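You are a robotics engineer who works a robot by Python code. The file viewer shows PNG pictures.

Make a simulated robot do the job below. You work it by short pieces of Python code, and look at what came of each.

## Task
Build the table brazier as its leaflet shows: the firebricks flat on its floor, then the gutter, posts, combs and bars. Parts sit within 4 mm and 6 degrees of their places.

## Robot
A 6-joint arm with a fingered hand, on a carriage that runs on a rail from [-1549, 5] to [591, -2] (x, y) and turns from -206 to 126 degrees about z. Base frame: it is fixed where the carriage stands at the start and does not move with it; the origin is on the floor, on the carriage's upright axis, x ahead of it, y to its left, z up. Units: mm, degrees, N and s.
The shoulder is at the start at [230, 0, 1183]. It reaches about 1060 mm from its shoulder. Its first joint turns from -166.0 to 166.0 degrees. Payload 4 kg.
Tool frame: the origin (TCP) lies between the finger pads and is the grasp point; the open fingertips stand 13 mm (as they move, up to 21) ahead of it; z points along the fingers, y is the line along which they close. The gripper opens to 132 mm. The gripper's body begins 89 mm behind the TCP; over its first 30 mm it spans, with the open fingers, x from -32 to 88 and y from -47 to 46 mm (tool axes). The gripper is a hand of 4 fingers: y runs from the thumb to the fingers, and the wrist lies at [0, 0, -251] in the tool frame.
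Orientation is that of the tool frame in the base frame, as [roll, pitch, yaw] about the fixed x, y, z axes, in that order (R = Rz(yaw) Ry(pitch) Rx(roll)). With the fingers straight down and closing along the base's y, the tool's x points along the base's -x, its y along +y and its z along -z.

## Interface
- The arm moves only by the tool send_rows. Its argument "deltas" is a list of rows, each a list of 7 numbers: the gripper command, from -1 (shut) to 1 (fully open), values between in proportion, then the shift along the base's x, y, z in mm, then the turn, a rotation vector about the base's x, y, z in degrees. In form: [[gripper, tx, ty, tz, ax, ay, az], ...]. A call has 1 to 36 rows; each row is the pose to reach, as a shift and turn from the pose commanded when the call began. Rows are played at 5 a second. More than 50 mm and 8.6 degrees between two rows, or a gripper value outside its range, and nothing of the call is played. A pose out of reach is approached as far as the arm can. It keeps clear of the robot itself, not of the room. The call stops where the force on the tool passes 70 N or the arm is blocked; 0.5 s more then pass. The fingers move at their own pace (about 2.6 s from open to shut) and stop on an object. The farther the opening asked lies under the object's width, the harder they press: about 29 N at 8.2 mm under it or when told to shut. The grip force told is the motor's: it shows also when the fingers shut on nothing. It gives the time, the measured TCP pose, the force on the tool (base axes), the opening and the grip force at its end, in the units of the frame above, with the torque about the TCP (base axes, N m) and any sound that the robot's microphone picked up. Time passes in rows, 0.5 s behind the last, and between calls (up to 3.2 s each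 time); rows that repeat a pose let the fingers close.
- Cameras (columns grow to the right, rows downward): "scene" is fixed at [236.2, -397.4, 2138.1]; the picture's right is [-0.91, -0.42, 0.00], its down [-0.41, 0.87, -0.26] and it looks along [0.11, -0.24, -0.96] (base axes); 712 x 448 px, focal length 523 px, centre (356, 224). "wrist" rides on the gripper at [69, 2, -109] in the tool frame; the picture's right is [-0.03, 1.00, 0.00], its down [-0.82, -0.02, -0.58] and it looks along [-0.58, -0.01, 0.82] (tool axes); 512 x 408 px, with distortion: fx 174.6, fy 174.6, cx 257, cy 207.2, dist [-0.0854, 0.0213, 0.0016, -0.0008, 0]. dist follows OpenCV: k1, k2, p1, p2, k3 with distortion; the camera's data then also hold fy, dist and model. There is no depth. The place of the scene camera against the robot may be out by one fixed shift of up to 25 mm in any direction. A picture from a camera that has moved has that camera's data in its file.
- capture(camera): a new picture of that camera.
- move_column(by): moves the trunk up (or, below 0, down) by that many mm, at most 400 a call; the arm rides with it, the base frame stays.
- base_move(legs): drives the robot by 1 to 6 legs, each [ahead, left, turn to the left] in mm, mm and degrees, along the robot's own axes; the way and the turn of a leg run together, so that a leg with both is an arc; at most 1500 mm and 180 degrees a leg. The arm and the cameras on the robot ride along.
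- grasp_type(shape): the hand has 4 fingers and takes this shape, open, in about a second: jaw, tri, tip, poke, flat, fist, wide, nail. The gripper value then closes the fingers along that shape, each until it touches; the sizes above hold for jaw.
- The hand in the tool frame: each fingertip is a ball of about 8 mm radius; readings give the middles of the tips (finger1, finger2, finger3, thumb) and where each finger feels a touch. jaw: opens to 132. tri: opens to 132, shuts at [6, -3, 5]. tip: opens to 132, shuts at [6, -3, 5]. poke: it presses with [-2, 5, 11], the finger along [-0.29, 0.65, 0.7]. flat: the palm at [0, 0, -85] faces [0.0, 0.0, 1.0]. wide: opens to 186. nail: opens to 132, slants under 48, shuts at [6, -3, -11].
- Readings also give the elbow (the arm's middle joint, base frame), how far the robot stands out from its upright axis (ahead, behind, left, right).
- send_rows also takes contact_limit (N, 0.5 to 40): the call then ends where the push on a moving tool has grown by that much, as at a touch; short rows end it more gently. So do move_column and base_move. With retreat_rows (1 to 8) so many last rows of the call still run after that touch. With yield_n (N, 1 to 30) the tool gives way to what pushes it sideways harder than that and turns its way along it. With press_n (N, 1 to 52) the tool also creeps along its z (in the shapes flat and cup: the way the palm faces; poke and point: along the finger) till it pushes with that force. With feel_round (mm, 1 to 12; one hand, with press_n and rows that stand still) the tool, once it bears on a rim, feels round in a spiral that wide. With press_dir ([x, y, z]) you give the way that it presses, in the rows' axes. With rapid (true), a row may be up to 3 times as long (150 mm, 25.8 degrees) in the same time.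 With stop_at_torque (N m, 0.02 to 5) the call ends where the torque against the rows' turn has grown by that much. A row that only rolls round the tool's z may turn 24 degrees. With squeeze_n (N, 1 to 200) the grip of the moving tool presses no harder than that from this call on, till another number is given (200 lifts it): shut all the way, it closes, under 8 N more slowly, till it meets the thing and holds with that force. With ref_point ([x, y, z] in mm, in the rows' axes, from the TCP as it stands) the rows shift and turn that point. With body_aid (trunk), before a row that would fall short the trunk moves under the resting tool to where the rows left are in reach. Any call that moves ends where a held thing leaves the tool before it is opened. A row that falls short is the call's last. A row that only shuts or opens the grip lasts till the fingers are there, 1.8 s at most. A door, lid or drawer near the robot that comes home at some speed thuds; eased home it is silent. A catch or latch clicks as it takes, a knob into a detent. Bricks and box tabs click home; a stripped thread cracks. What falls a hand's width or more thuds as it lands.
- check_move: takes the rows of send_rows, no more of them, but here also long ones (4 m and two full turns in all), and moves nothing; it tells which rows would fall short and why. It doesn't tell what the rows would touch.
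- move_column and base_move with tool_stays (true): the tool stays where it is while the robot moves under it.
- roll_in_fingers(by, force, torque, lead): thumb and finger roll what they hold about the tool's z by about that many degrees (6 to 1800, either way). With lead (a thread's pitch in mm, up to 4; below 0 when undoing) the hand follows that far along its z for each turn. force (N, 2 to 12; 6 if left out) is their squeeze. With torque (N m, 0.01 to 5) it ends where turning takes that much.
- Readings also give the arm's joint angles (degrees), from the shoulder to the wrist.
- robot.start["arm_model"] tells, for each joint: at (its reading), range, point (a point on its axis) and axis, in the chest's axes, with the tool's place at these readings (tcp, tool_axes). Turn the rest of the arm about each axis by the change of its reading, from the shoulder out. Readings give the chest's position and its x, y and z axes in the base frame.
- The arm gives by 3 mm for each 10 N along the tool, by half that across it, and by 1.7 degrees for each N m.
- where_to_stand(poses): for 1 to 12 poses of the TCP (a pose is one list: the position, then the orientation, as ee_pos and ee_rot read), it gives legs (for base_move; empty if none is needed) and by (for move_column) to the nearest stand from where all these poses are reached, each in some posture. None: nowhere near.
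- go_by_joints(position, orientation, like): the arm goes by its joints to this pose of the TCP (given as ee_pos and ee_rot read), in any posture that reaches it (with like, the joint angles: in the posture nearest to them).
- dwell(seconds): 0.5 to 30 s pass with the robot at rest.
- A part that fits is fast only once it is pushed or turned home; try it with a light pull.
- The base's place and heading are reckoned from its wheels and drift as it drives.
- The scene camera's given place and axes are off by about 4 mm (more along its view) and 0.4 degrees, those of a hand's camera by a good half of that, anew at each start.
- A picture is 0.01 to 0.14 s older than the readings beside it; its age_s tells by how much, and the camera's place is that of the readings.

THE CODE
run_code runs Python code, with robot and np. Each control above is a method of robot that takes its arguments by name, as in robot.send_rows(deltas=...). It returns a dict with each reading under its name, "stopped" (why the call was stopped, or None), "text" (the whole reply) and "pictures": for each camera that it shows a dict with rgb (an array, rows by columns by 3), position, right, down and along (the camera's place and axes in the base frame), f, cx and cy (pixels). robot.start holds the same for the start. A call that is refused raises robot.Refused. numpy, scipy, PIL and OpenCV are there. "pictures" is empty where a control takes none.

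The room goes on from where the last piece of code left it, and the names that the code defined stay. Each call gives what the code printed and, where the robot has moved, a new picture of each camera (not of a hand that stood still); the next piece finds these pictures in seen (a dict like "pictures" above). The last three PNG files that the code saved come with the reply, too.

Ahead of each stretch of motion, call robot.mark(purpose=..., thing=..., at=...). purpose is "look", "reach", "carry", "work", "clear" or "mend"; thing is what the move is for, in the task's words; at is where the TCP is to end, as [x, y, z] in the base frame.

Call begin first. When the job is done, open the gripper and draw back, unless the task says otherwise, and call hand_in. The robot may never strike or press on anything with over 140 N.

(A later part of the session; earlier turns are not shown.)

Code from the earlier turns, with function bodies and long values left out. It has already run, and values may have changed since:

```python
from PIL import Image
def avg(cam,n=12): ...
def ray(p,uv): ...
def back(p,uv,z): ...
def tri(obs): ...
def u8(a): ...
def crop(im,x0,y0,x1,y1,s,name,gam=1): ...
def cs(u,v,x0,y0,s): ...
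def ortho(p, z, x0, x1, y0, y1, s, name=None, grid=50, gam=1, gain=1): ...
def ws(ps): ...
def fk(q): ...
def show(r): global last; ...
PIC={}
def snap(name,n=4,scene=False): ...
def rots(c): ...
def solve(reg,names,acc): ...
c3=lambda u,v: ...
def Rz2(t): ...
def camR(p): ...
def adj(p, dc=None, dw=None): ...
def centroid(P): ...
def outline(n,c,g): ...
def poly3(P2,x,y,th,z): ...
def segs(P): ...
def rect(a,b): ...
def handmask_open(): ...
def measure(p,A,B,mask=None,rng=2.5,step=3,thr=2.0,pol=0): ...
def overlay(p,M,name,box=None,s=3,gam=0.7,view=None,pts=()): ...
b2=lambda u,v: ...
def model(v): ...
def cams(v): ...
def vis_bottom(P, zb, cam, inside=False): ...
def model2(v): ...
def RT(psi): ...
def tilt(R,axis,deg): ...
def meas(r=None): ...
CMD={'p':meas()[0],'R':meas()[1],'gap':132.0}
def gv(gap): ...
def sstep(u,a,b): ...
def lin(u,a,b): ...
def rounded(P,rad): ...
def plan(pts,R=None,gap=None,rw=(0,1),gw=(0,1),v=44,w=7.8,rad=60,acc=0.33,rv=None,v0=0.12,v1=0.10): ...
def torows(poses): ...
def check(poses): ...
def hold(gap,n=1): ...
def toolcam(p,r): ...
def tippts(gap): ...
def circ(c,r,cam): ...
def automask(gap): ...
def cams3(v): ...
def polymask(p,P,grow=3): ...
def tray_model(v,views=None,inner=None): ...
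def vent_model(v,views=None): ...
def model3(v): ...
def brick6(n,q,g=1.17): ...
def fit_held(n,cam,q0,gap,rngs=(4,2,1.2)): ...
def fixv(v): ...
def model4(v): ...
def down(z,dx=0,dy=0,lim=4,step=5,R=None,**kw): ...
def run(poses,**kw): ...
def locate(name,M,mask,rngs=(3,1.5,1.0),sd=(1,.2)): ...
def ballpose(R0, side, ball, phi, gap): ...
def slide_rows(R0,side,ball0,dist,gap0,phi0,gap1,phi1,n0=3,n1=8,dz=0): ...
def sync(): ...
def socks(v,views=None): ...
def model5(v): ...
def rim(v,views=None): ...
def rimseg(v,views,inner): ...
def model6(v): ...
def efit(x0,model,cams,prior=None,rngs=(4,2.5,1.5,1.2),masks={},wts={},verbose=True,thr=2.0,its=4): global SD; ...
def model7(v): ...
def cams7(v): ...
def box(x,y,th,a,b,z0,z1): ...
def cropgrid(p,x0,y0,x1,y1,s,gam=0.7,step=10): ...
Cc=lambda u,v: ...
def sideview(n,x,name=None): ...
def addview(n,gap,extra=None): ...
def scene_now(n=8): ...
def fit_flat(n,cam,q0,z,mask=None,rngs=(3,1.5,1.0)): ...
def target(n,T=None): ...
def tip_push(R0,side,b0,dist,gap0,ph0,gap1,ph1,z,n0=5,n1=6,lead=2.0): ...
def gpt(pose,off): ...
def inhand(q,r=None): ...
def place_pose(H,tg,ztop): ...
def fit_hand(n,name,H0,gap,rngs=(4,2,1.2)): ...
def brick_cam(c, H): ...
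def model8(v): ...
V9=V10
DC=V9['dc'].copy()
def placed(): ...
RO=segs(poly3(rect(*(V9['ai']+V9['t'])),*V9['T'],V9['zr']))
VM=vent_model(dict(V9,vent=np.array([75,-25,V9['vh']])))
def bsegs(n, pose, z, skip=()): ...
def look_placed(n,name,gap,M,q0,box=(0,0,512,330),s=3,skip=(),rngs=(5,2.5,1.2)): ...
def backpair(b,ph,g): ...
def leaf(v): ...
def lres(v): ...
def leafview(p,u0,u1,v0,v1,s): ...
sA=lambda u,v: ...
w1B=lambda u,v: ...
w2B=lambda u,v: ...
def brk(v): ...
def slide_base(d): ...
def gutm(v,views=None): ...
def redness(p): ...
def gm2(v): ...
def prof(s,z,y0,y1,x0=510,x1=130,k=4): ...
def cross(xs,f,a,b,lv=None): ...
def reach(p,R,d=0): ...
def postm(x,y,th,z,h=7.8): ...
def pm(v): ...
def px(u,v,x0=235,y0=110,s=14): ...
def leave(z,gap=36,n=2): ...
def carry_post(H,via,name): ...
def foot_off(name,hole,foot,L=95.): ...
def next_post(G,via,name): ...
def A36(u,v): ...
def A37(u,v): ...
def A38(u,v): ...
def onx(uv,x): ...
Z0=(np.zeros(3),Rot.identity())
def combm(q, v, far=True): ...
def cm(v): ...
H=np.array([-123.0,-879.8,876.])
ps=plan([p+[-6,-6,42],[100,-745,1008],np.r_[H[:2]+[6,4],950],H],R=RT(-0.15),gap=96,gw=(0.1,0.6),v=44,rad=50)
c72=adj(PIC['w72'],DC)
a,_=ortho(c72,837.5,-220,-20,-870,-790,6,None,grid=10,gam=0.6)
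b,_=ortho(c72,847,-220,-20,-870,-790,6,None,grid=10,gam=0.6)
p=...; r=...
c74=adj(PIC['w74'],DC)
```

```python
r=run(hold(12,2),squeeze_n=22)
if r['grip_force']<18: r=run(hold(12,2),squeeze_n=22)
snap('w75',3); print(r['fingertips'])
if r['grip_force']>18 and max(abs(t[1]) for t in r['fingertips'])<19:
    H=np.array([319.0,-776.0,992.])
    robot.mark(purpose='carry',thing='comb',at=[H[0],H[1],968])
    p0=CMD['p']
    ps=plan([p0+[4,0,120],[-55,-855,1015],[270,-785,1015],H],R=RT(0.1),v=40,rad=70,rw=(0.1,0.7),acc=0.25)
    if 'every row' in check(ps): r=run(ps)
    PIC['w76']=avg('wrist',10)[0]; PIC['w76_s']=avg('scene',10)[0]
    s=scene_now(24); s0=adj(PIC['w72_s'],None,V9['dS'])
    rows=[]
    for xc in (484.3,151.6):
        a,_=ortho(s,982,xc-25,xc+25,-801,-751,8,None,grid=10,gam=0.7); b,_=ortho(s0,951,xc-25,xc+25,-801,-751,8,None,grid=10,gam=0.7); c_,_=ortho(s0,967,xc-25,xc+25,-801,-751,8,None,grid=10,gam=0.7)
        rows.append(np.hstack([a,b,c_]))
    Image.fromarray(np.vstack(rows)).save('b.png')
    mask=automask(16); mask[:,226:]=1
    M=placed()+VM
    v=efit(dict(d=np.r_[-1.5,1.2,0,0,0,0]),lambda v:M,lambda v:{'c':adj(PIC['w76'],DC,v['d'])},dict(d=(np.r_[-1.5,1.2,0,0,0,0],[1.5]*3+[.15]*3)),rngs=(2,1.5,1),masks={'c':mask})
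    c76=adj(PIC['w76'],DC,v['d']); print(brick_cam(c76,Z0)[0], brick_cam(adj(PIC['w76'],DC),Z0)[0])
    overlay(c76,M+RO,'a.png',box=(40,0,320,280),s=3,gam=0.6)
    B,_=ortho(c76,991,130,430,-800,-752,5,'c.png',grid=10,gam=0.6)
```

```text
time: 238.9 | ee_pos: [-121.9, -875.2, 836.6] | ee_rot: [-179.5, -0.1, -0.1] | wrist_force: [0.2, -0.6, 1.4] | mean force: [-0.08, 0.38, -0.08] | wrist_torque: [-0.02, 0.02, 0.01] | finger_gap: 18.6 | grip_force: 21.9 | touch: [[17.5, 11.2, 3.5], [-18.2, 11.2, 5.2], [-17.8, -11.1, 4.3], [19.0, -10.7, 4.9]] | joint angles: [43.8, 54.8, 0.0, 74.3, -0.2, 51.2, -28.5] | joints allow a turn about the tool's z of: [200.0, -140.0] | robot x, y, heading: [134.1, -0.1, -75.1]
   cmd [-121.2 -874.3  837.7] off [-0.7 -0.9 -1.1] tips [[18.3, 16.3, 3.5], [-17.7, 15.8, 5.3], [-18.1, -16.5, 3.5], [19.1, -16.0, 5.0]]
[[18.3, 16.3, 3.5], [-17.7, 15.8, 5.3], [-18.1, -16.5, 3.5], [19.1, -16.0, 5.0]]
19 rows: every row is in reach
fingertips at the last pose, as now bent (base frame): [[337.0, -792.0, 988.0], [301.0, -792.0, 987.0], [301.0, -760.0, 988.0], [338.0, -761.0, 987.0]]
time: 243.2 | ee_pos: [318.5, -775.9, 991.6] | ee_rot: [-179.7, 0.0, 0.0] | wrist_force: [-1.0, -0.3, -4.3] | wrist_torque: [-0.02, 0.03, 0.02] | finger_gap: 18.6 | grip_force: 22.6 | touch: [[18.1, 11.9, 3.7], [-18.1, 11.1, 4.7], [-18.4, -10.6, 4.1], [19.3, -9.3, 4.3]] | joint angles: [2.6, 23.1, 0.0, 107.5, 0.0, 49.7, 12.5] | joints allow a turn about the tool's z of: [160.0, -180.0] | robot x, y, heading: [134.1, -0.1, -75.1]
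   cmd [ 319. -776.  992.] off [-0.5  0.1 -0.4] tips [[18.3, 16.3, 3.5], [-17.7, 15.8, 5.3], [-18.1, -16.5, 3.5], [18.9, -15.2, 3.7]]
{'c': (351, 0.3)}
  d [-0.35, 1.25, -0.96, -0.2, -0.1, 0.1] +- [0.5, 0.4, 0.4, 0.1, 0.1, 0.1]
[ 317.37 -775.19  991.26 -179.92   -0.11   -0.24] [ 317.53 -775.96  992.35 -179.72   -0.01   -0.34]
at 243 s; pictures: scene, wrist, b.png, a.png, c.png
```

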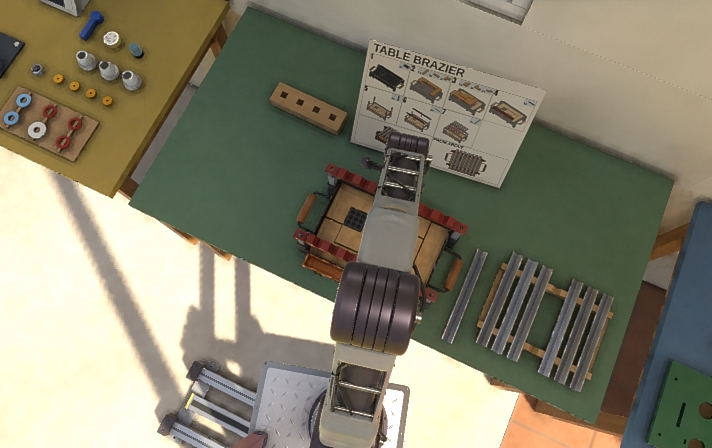

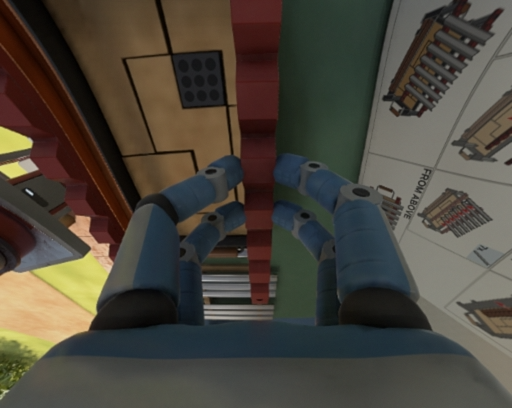

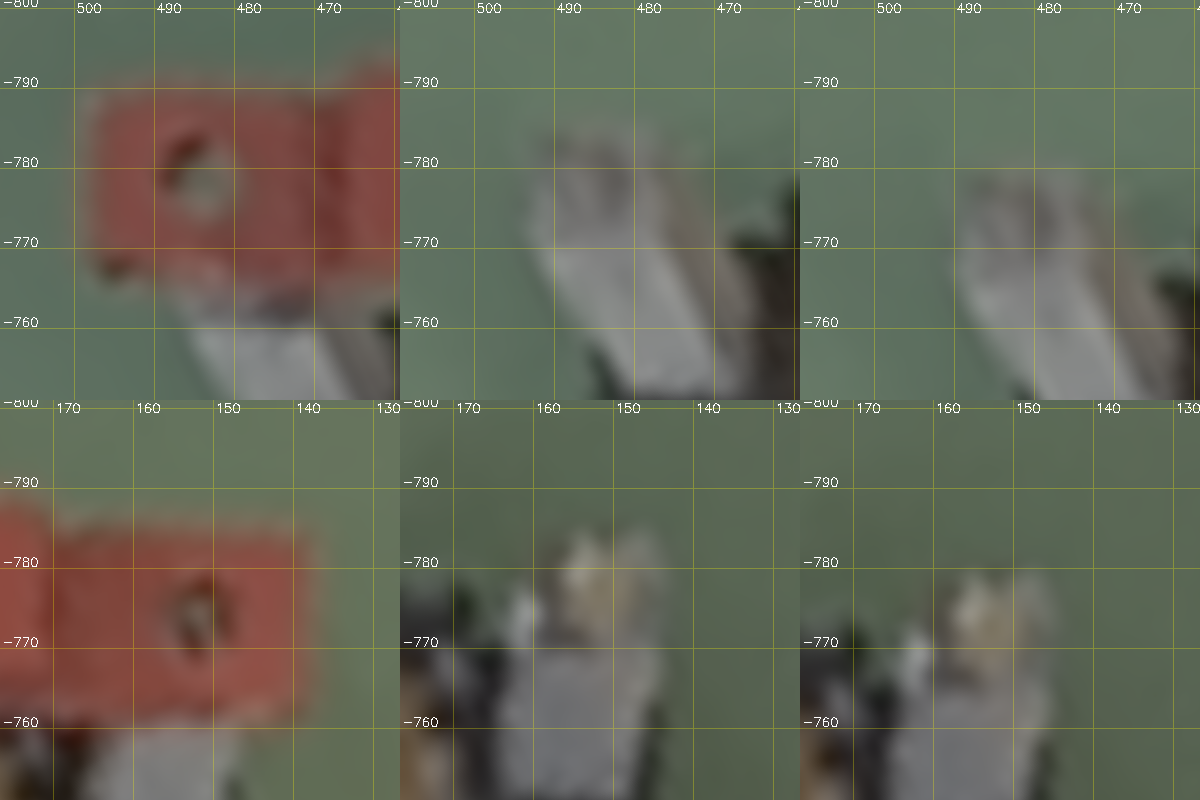

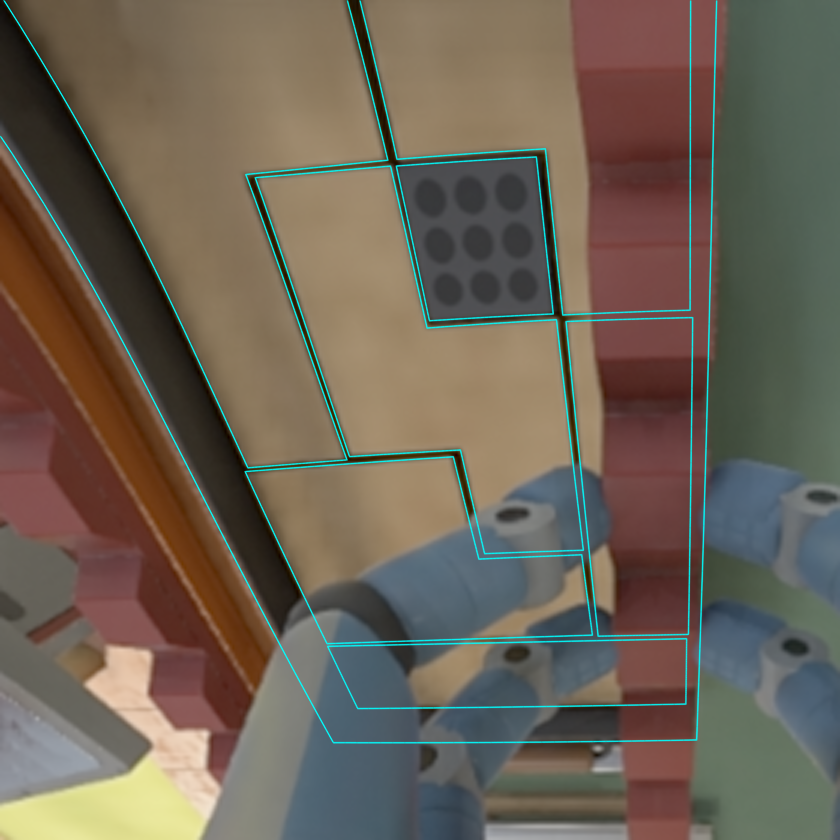

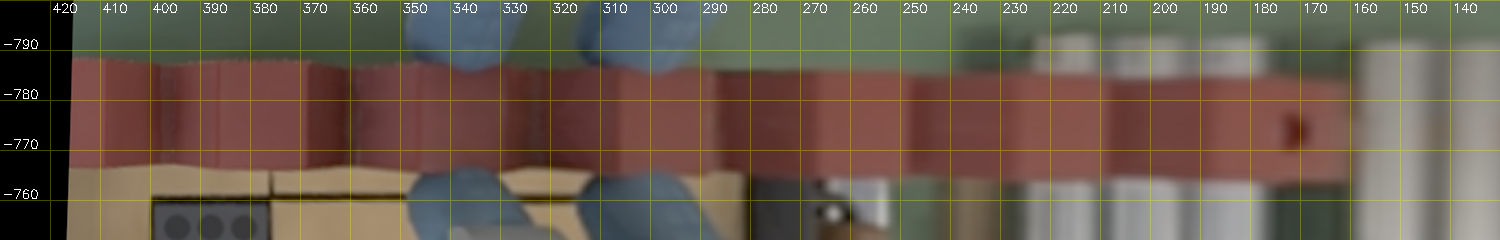

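```python
r=down(963,dx=0.3,dy=-0.4,lim=8,step=3,R=RT(0.9))
PIC['w77']=avg('wrist',6)[0]; PIC['w77_s']=avg('scene',10)[0]
overlay(PIC['w77'],[],'a.png',box=(200,200,320,330),s=8,gam=0.6)
crop(PIC['w77_s']['rgb'],280,150,480,330,6,'b.png',0.7)
```

```text
time: 245.7 | ee_pos: [319.8, -777.8, 971.4] | ee_rot: [-179.7, 0.0, 0.6] | wrist_force: [0.3, 0.2, -1.3] | wrist_torque: [0.0, -0.01, -0.04] | finger_gap: 19.0 | grip_force: 21.4 | touch: [[18.4, 12.5, 3.3], [-17.7, 11.2, 3.7], [-18.2, -10.8, 4.0], [18.7, -9.7, 3.6]] | joint angles: [2.6, 24.9, 0.0, 108.4, 0.1, 47.1, 11.8] | joints allow a turn about the tool's z of: [160.0, -180.0] | robot x, y, heading: [134.1, -0.1, -75.1] | stopped in row 10: the force on the tool changed by as much as was asked; the commanded pose now lies on the row's line, as far along as the tool got
   cmd [ 319.3 -776.4  971.7] gap 12.0
at 246 s; pictures: scene, wrist, a.png, b.png
```

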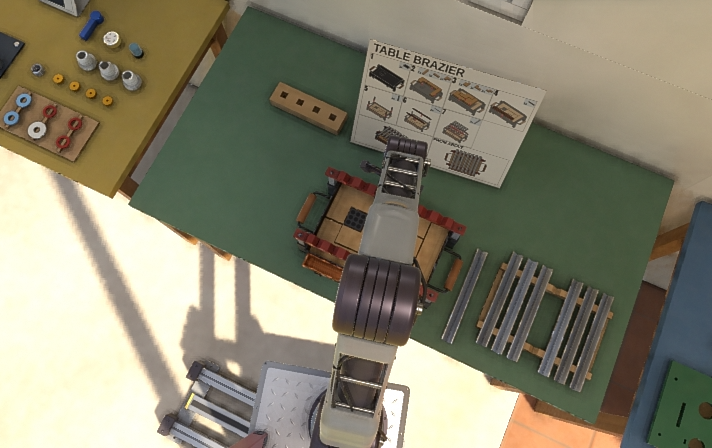

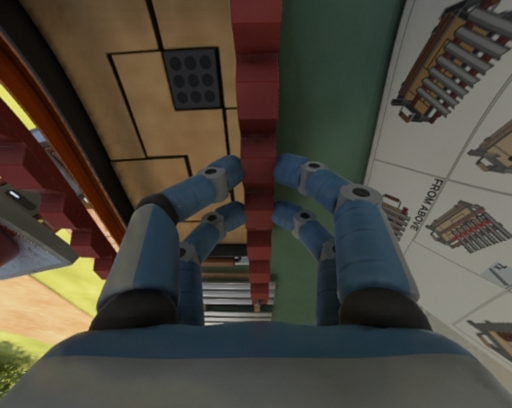

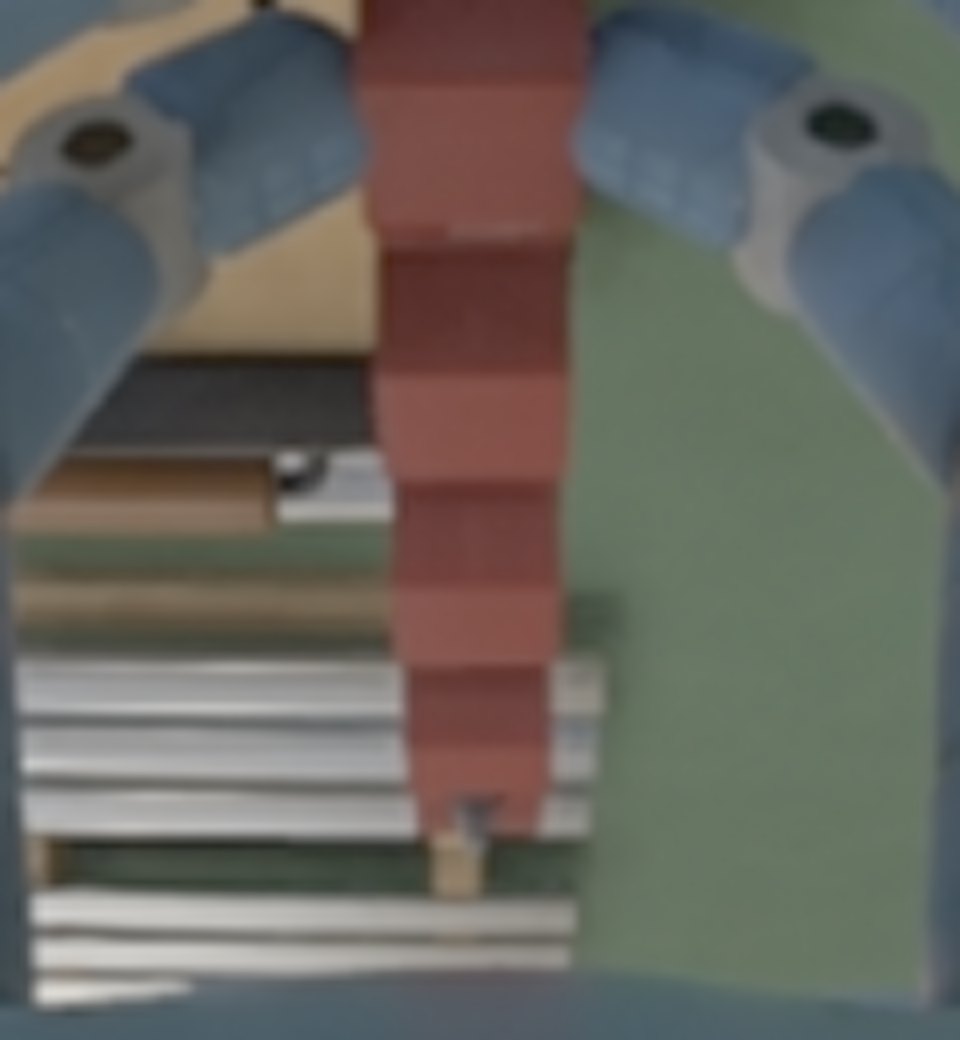

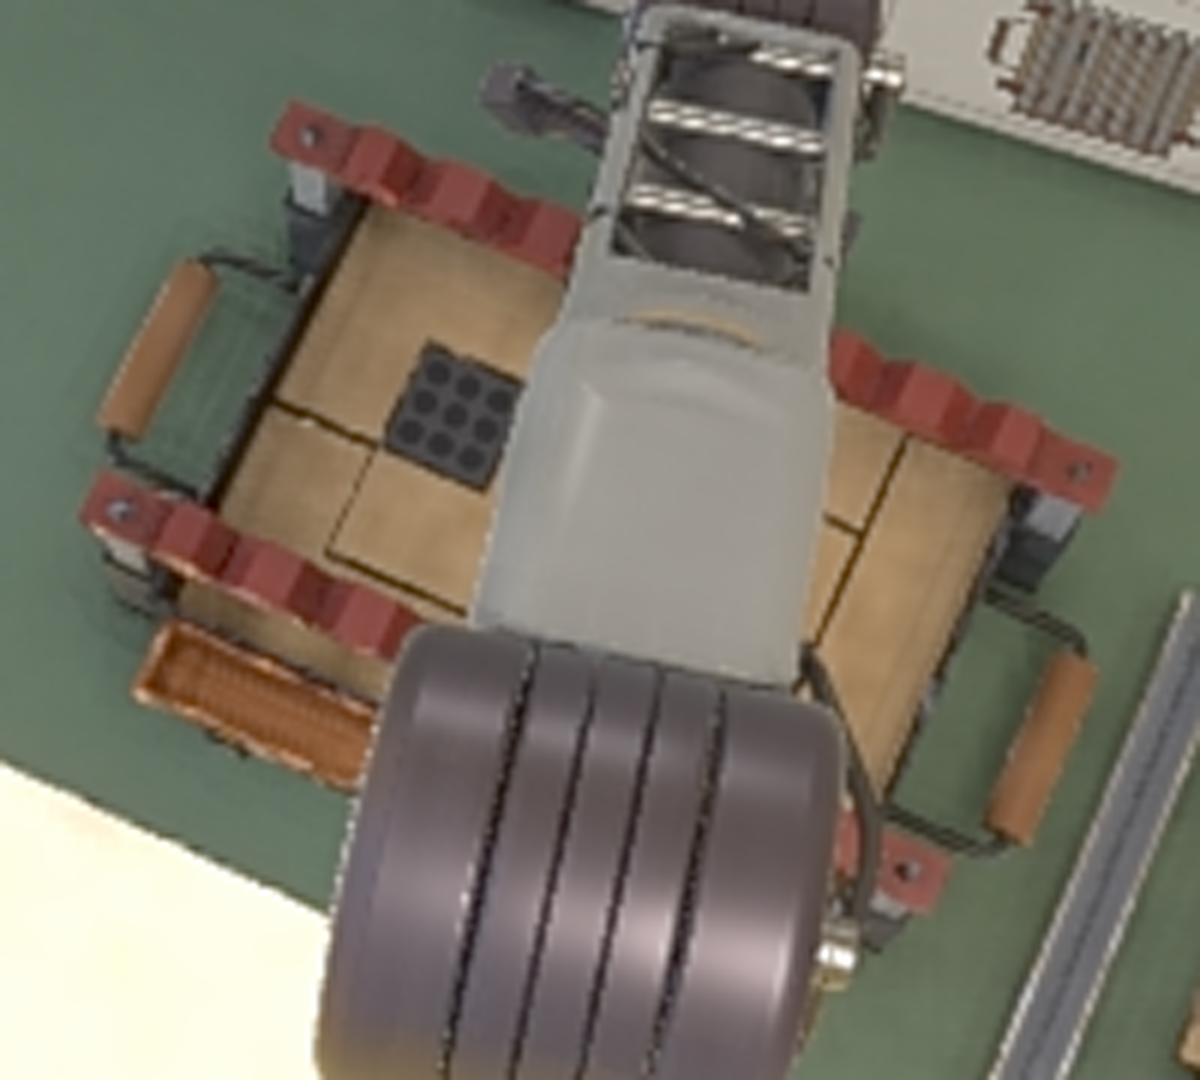

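```python
p=CMD['p'].copy()
robot.mark(purpose='clear',thing='comb',at=[p[0],p[1],1000])
r=run(hold(38,1))
PIC['w78']=avg('wrist',6)[0]; PIC['w78_s']=avg('scene',10)[0]
A=overlay(PIC['w71'],[],None,box=(230,230,290,320),s=10,gam=0.6); B=overlay(PIC['w78'],[],None,box=(230,230,290,320),s=10,gam=0.6)
Image.fromarray(np.hstack([A,B])).save('a.png')
for n,y in (('w71',-606.5),('w78',-776.5)):
    c=adj(PIC[n],DC); print(brick_cam(c,Z0)[0])
    mask=automask(38)
    def cm1(v): return combm(v['q'],dict(a=8.6,b=11.,e=147.))
    v=efit(dict(q=[319,y,-0.1,967.5]),cm1,lambda v:{'c':c},None,rngs=(2,1.5,1),masks={'c':mask})
# the lone bar, from the pictures at hand
ims=[]
for n in ['w46','w51','w47','w52']:
    a,_=ortho(adj(PIC[n],DC),834,30,110,-810,-520,4,None,grid=10,gam=0.7); ims.append(a)
Image.fromarray(np.hstack(ims)).save('b.png')
```

```text
time: 247.2 | ee_pos: [318.3, -775.1, 971.0] | ee_rot: [-179.7, 0.0, 0.6] | wrist_force: [0.0, -0.3, 0.0] | mean force: [0.23, 0.0, 0.34] | wrist_torque: [-0.03, 0.01, 0.02] | finger_gap: 38.3 | grip_force: 0.0 | joint angles: [2.6, 24.8, 0.0, 108.5, 0.1, 46.9, 11.7] | joints allow a turn about the tool's z of: [160.0, -180.0] | robot x, y, heading: [134.1, -0.1, -75.1]
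   cmd [ 319.3 -776.4  971.7] off [-1.   1.3 -0.7] tips [[17.5, 26.4, 5.3], [-17.5, 27.0, 4.5], [-18.0, -28.1, 5.0], [19.2, -26.3, 5.0]]
[ 319.33 -606.08  970.53 -179.63   -0.11   -0.26]
{'c': (198, 0.3)}
  q [319.76, -606.37, -0.39, 971.58] +- [0.0, 0.1, 0.1, 0.1]
[ 319.16 -776.56  970.28 -179.67   -0.15    0.57]
{'c': (204, 0.19)}
  q [319.51, -777.4, -0.2, 970.91] +- [0.0, 0.1, 0.0, 0.1]
at 247 s; pictures: scene, wrist, a.png, b.png
```

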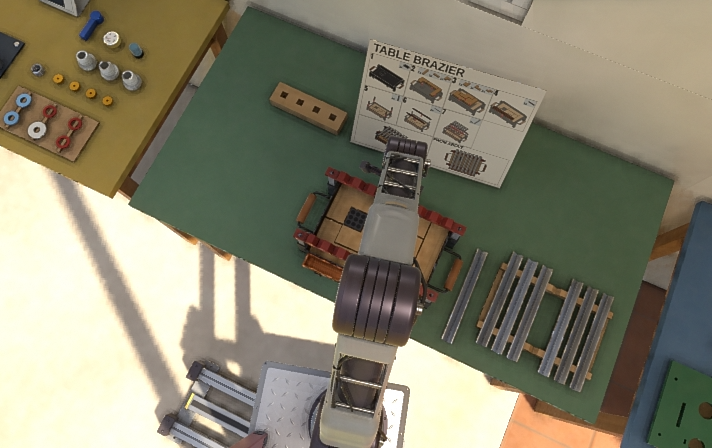

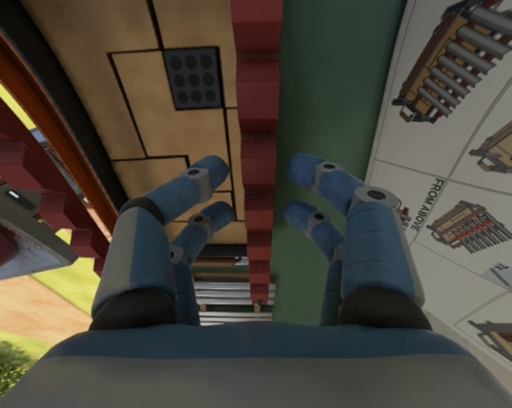

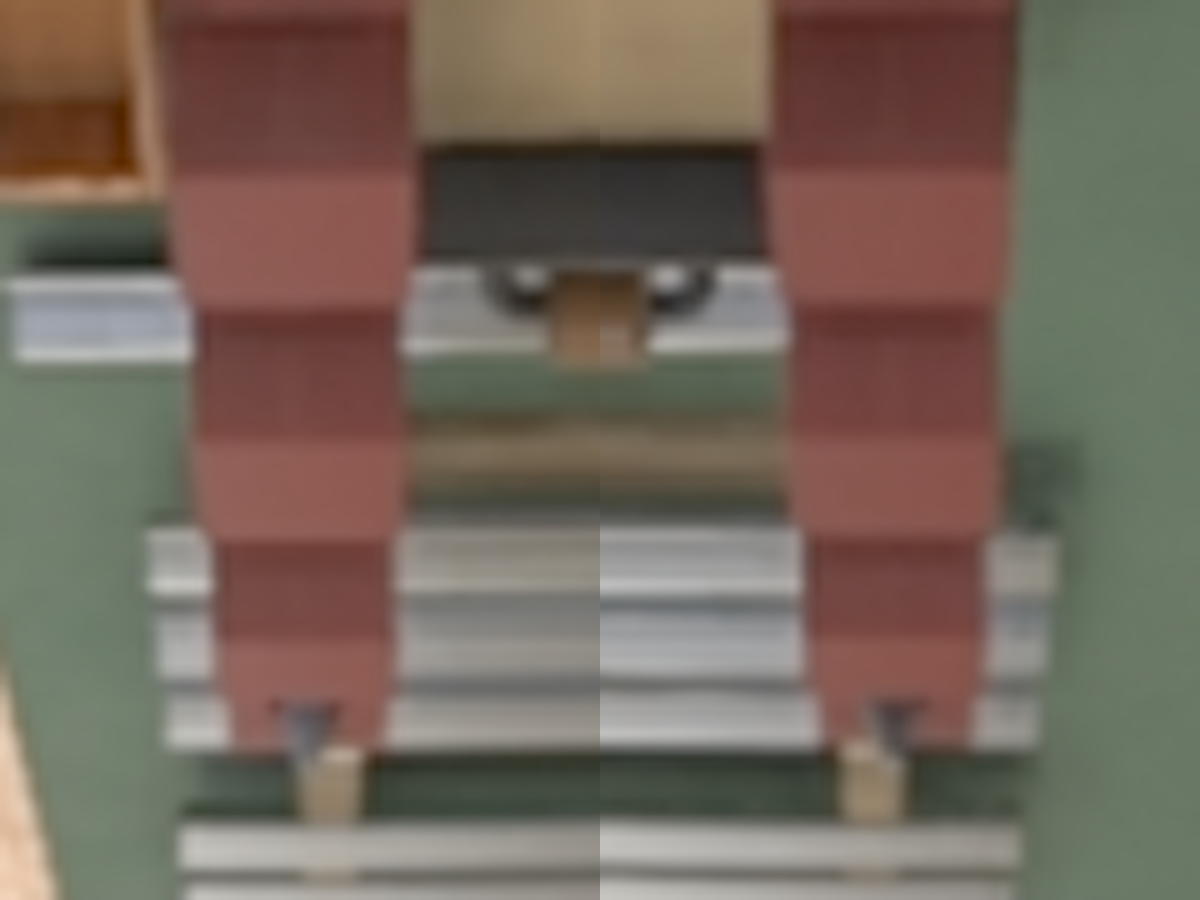

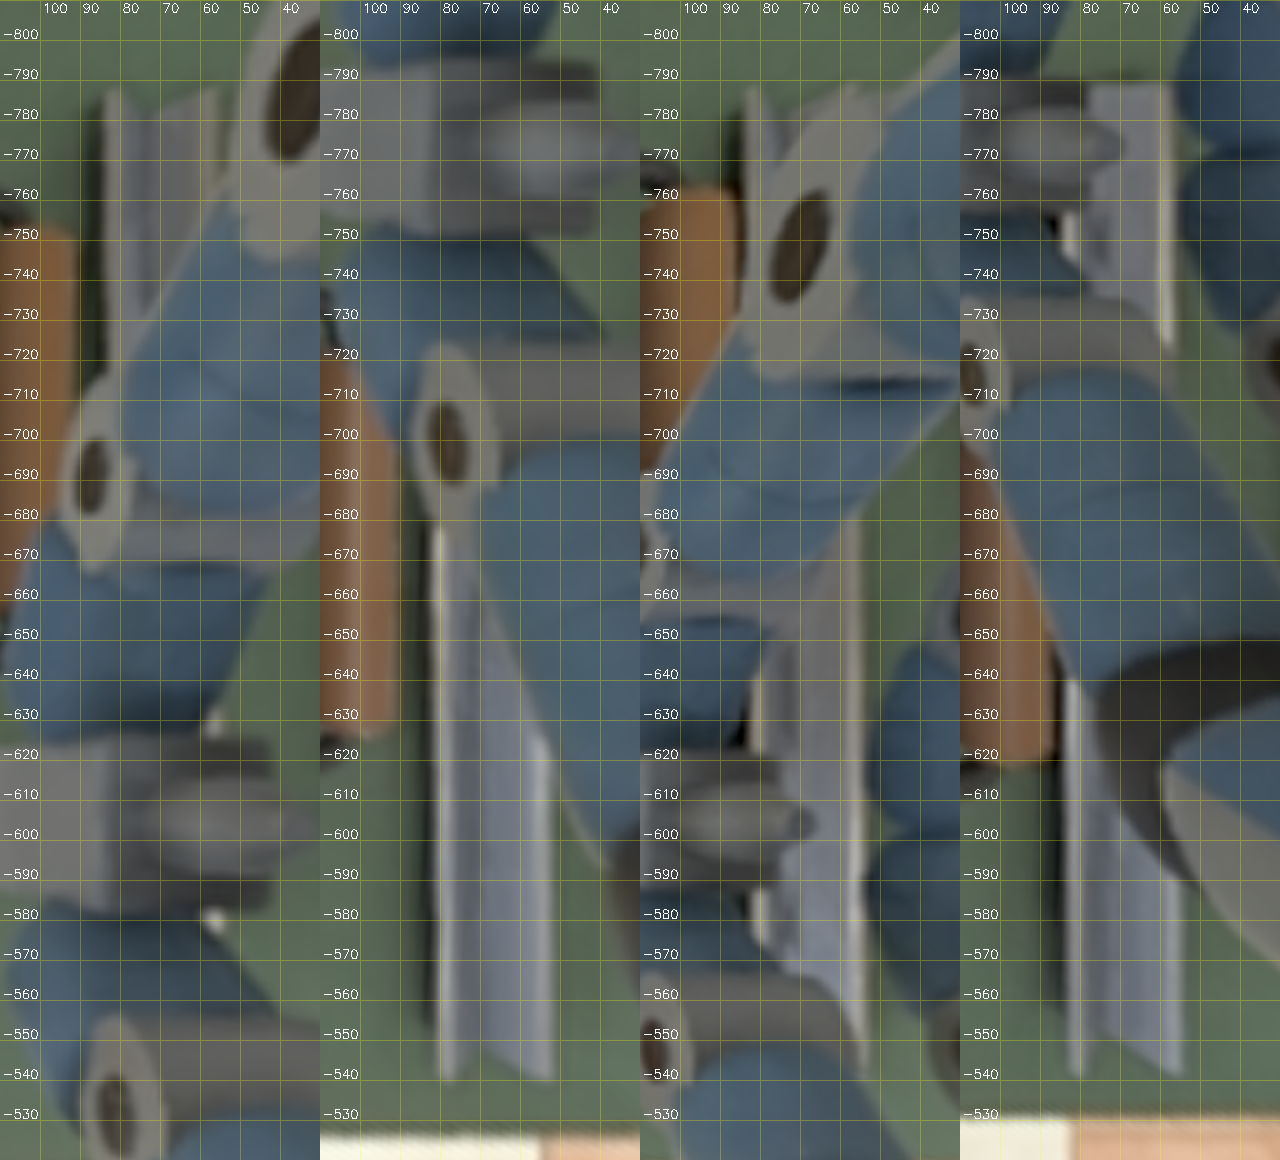

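```python
def onplane(c,uv,k,val):
    d=ray(c,uv); t=(val-c['position'][k])/d[k]; return np.round(c['position']+d*t,1)
c71=adj(PIC['w71'],DC); c78=adj(PIC['w78'],DC)
for c,tip,hole,end in ((c71,(305,768),(305,708),(305,750)),(c78,(295,762),(290,705),(290,745))):
    print('tip',onplane(c,px(*tip,230,230,10),0,153.3-1.5),'hole far edge',onplane(c,px(*hole,230,230,10),0,153.3-4.5),'end',onplane(c,px(*end,230,230,10),0,153.3-14))
# post shoulder and tip, seen from the side before the combs went on
A=overlay(PIC['w52'],[],None,box=(0,130,130,220),s=8,gam=0.6); B=overlay(PIC['w51'],[],None,box=(40,100,170,190),s=8,gam=0.6)
Image.fromarray(np.vstack([A,B])).save('a.png')
A=overlay(PIC['w78'],[],None,box=(0,140,130,290),s=7,gam=0.5)
B=overlay(PIC['w72'],[],None,box=(170,140,300,290),s=7,gam=0.5)
Image.fromarray(np.hstack([A,B])).save('b.png')
```

```text
tip [ 151.8 -605.1  969. ] hole far edge [ 148.8 -605.1  959.5] end [ 139.3 -605.   960.8]
tip [ 151.8 -776.8  967.9] hole far edge [ 148.8 -776.1  958.8] end [ 139.3 -776.   959.8]
at 247 s; pictures: a.png, b.png
```

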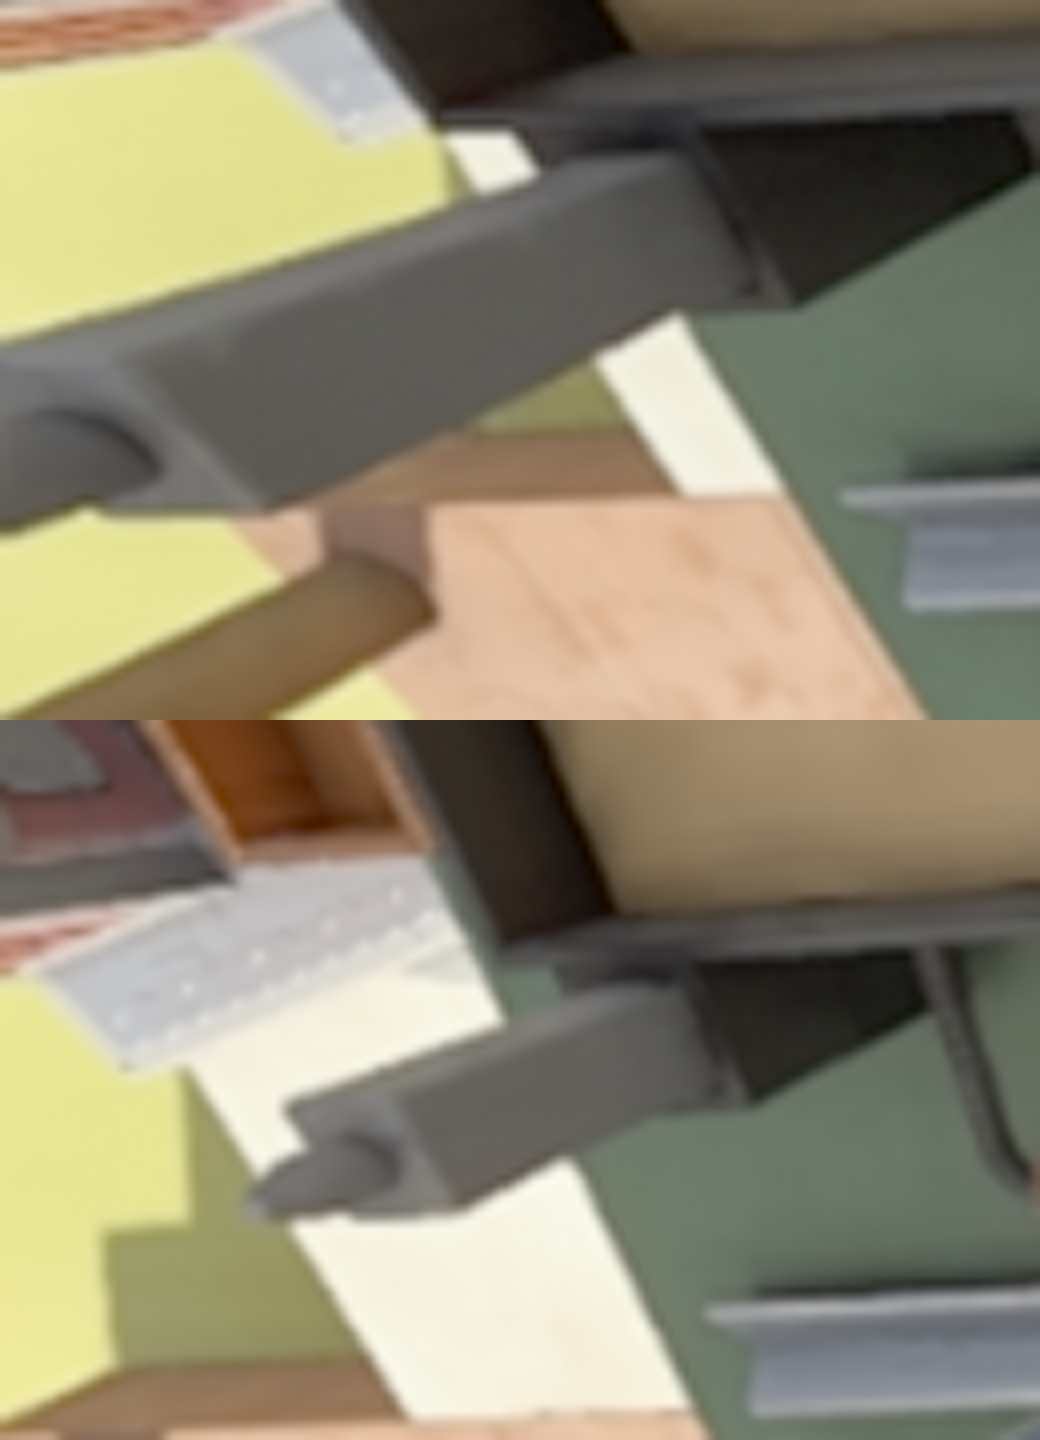

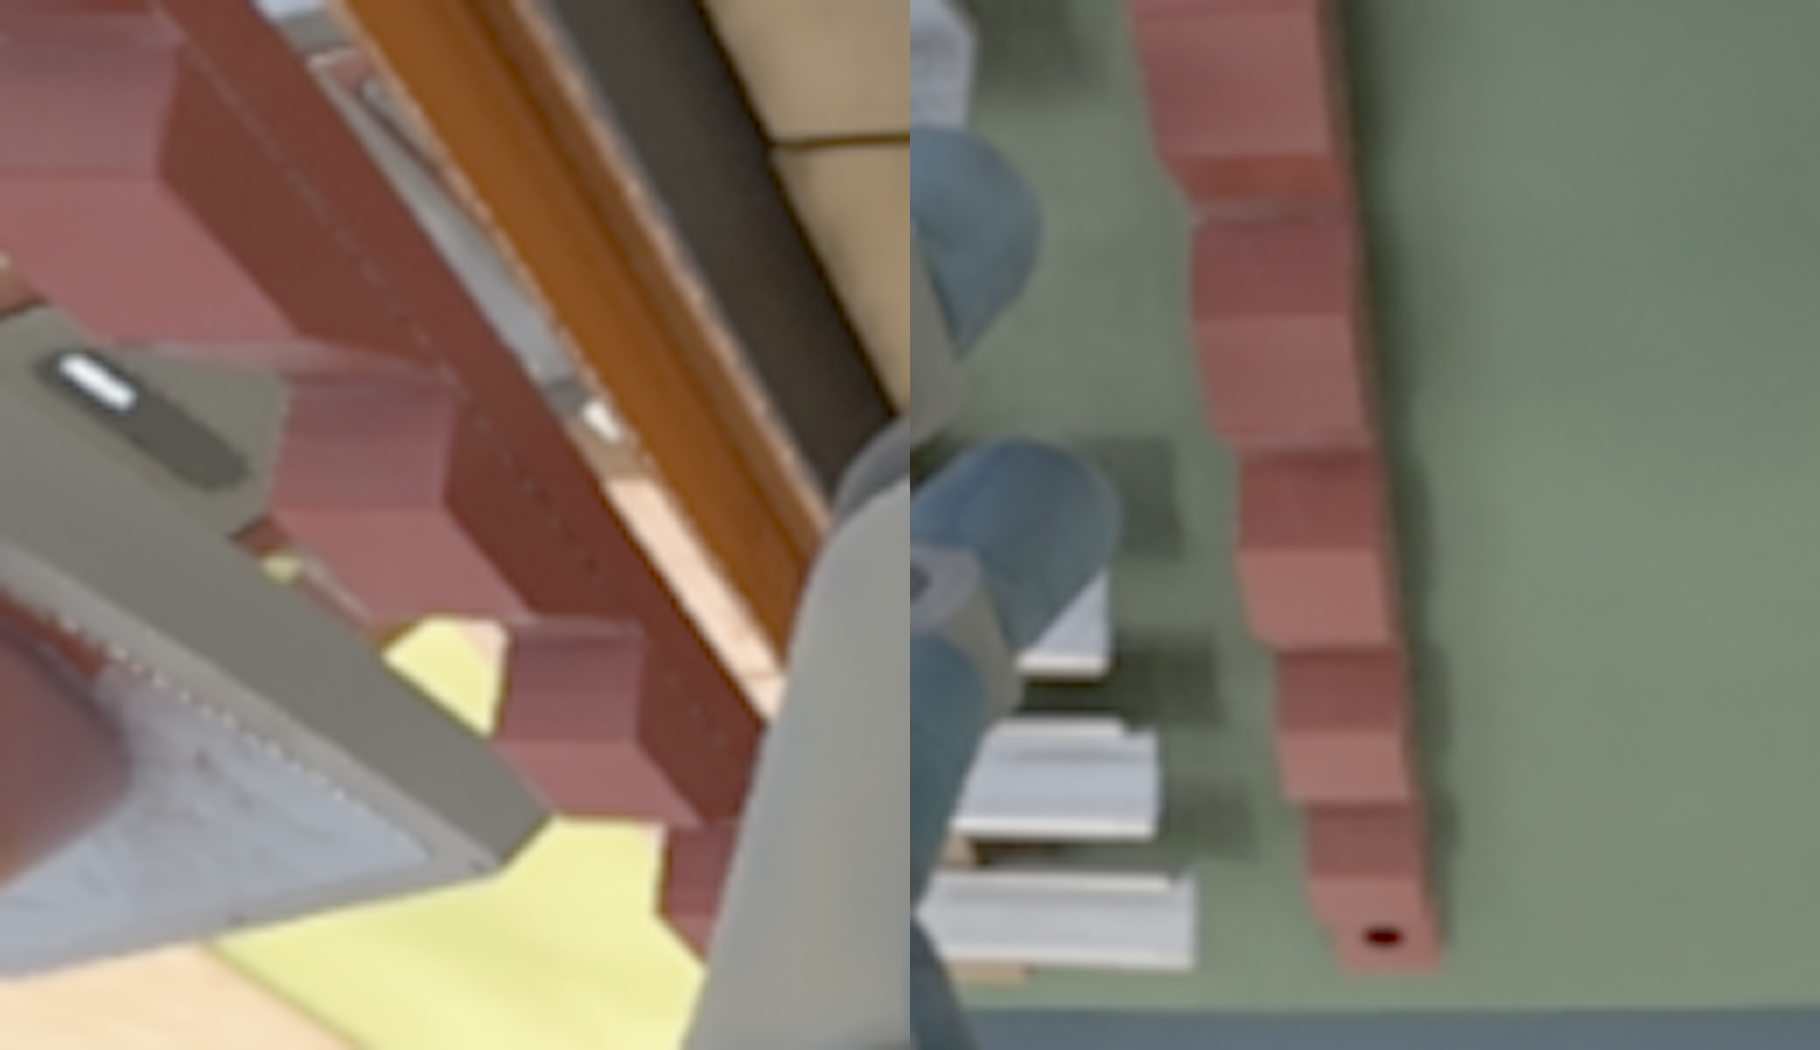

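```python
yb=-606.4-11
for n,uv in dict(bottom1=(400,200),bottom2=(610,500),plate1=(300,205),plate2=(520,480),tooth1=(160,180),tooth2=(445,510),tooth3=(640,742)).items():
    print(n,onplane(c78,px(*uv,0,140,7),1,yb))
c51=adj(PIC['w51'],DC); c52=adj(PIC['w52'],DC)
for n,uv in dict(sh1=(402,1100-720),sh2=(465,1210-720),sock1=(690,955-720),sock2=(750,1100-720)).items():
    print(n,onplane(c51,px(*uv,40,100,8),1,-605.5-(8 if n[:2]=='sh' else 11.5)))
print('tip',onplane(c51,px(255,1207-720,40,100,8),1,-605.5))
for n,uv in dict(sh1=(110,355),sh2=(272,510),sock1=(690,125),sock2=(800,300)).items():
    print(n,onplane(c52,px(*uv,0,130,8),1,-605.5-(8 if n[:2]=='sh' else 11.5)))
# lone bar end
print('lone bar',[np.round(tri([(c52,px(*a,0,130,8)),(c51,px(b[0],b[1]-720,40,100,8))])[0],1) for a,b in [((842,495),(707,1310)),((905,607),(750,1412))]])
```

```text
bottom1 [ 339.2 -617.4  954.1]
bottom2 [ 296.9 -617.4  954.2]
plate1 [ 342.2 -617.4  962.7]
plate2 [ 305.7 -617.4  962. ]
tooth1 [ 348.  -617.4  970.8]
tooth2 [ 307.7 -617.4  970.8]
tooth3 [ 267.7 -617.4  970.2]
sh1 [ 159.1 -613.5  951.8]
sh2 [ 144.9 -613.5  951.4]
sock1 [ 164.3 -617.   896.9]
sock2 [ 141.9 -617.   896.3]
tip [ 152.3 -605.5  968.7]
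sh1 [ 161.7 -613.5  951.8]
sh2 [ 146.6 -613.5  951.5]
sock1 [ 165.2 -617.   896.4]
sock2 [ 142.9 -617.   894.7]
lone bar [array([  77.2, -534.6,  827. ]), array([  49.4, -532. ,  825.3])]
at 247 s; pictures: none, as the robot has not moved
```

```python
p=CMD['p'].copy()
H=np.array([66.0,-602.0,880.])
robot.mark(purpose='reach',thing='bar',at=[68.5,-603,838.5])
ps=plan([p+[-6,4,48],[110,-640,1025],[52,-602,965],H],R=RT(-89.6),gap=40,v=42,rad=50,rw=(0.08,0.72))
for q in ps: print(np.round(q[0]),round(q[1].as_euler('xyz',degrees=True)[2]),end=' ')
if 'every row' in check(ps): r=run(ps,squeeze_n=200)
snap('w79',6,True)
c79=adj(PIC['w79'],DC); print(brick_cam(c79,Z0)[0])
crop(PIC['w79']['rgb'],0,0,512,408,2.6,'a.png',0.65)
ortho(c79,834,30,140,-720,-520,5,'b.png',grid=10,gam=0.65);
```

```text
[ 317. -775.  983.] 1 [ 308. -769. 1004.] 1 [ 285. -754. 1019.] -6 [ 263. -740. 1021.] -13 [ 244. -727. 1022.] -21 [ 227. -716. 1022.] -28 [ 211. -706. 1022.] -36 [ 195. -695. 1023.] -44 [ 179. -685. 1023.] -51 [ 163. -675. 1024.] -59 [ 146. -664. 1024.] -66 [ 128. -652. 1022.] -74 [ 108. -639. 1015.] -81 [  84. -623.  998.] -89 [  63. -609.  967.] -90 [  58. -603.  932.] -90 [  62. -602.  906.] -90 [  65. -602.  888.] -90 [  66. -602.  880.] -90 19 rows: every row is in reach
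fingertips at the last pose, as now bent (base frame): [[40.0, -620.0, 874.0], [39.0, -584.0, 874.0], [93.0, -584.0, 874.0], [93.0, -621.0, 874.0]]
time: 251.4 | ee_pos: [64.9, -602.5, 880.3] | ee_rot: [-179.6, 0.2, -89.4] | wrist_force: [0.1, 0.5, -0.3] | wrist_torque: [0.01, 0.01, 0.01] | finger_gap: 38.4 | grip_force: 0.2 | joint angles: [38.6, 20.3, 0.0, 138.4, 0.6, 21.4, 65.4] | joints allow a turn about the tool's z of: [100.0, -240.0] | robot x, y, heading: [134.1, -0.1, -75.1]
   cmd [  66. -602.  880.] off [-1.1 -0.5  0.3] tips [[18.3, 28.7, 4.5], [-17.5, 27.0, 4.5], [-18.2, -27.7, 4.7], [19.2, -26.3, 5.0]]
[  66.15 -602.12  878.84 -179.74   -0.01  -89.71]
at 251 s; pictures: scene, wrist, a.png, b.png
```

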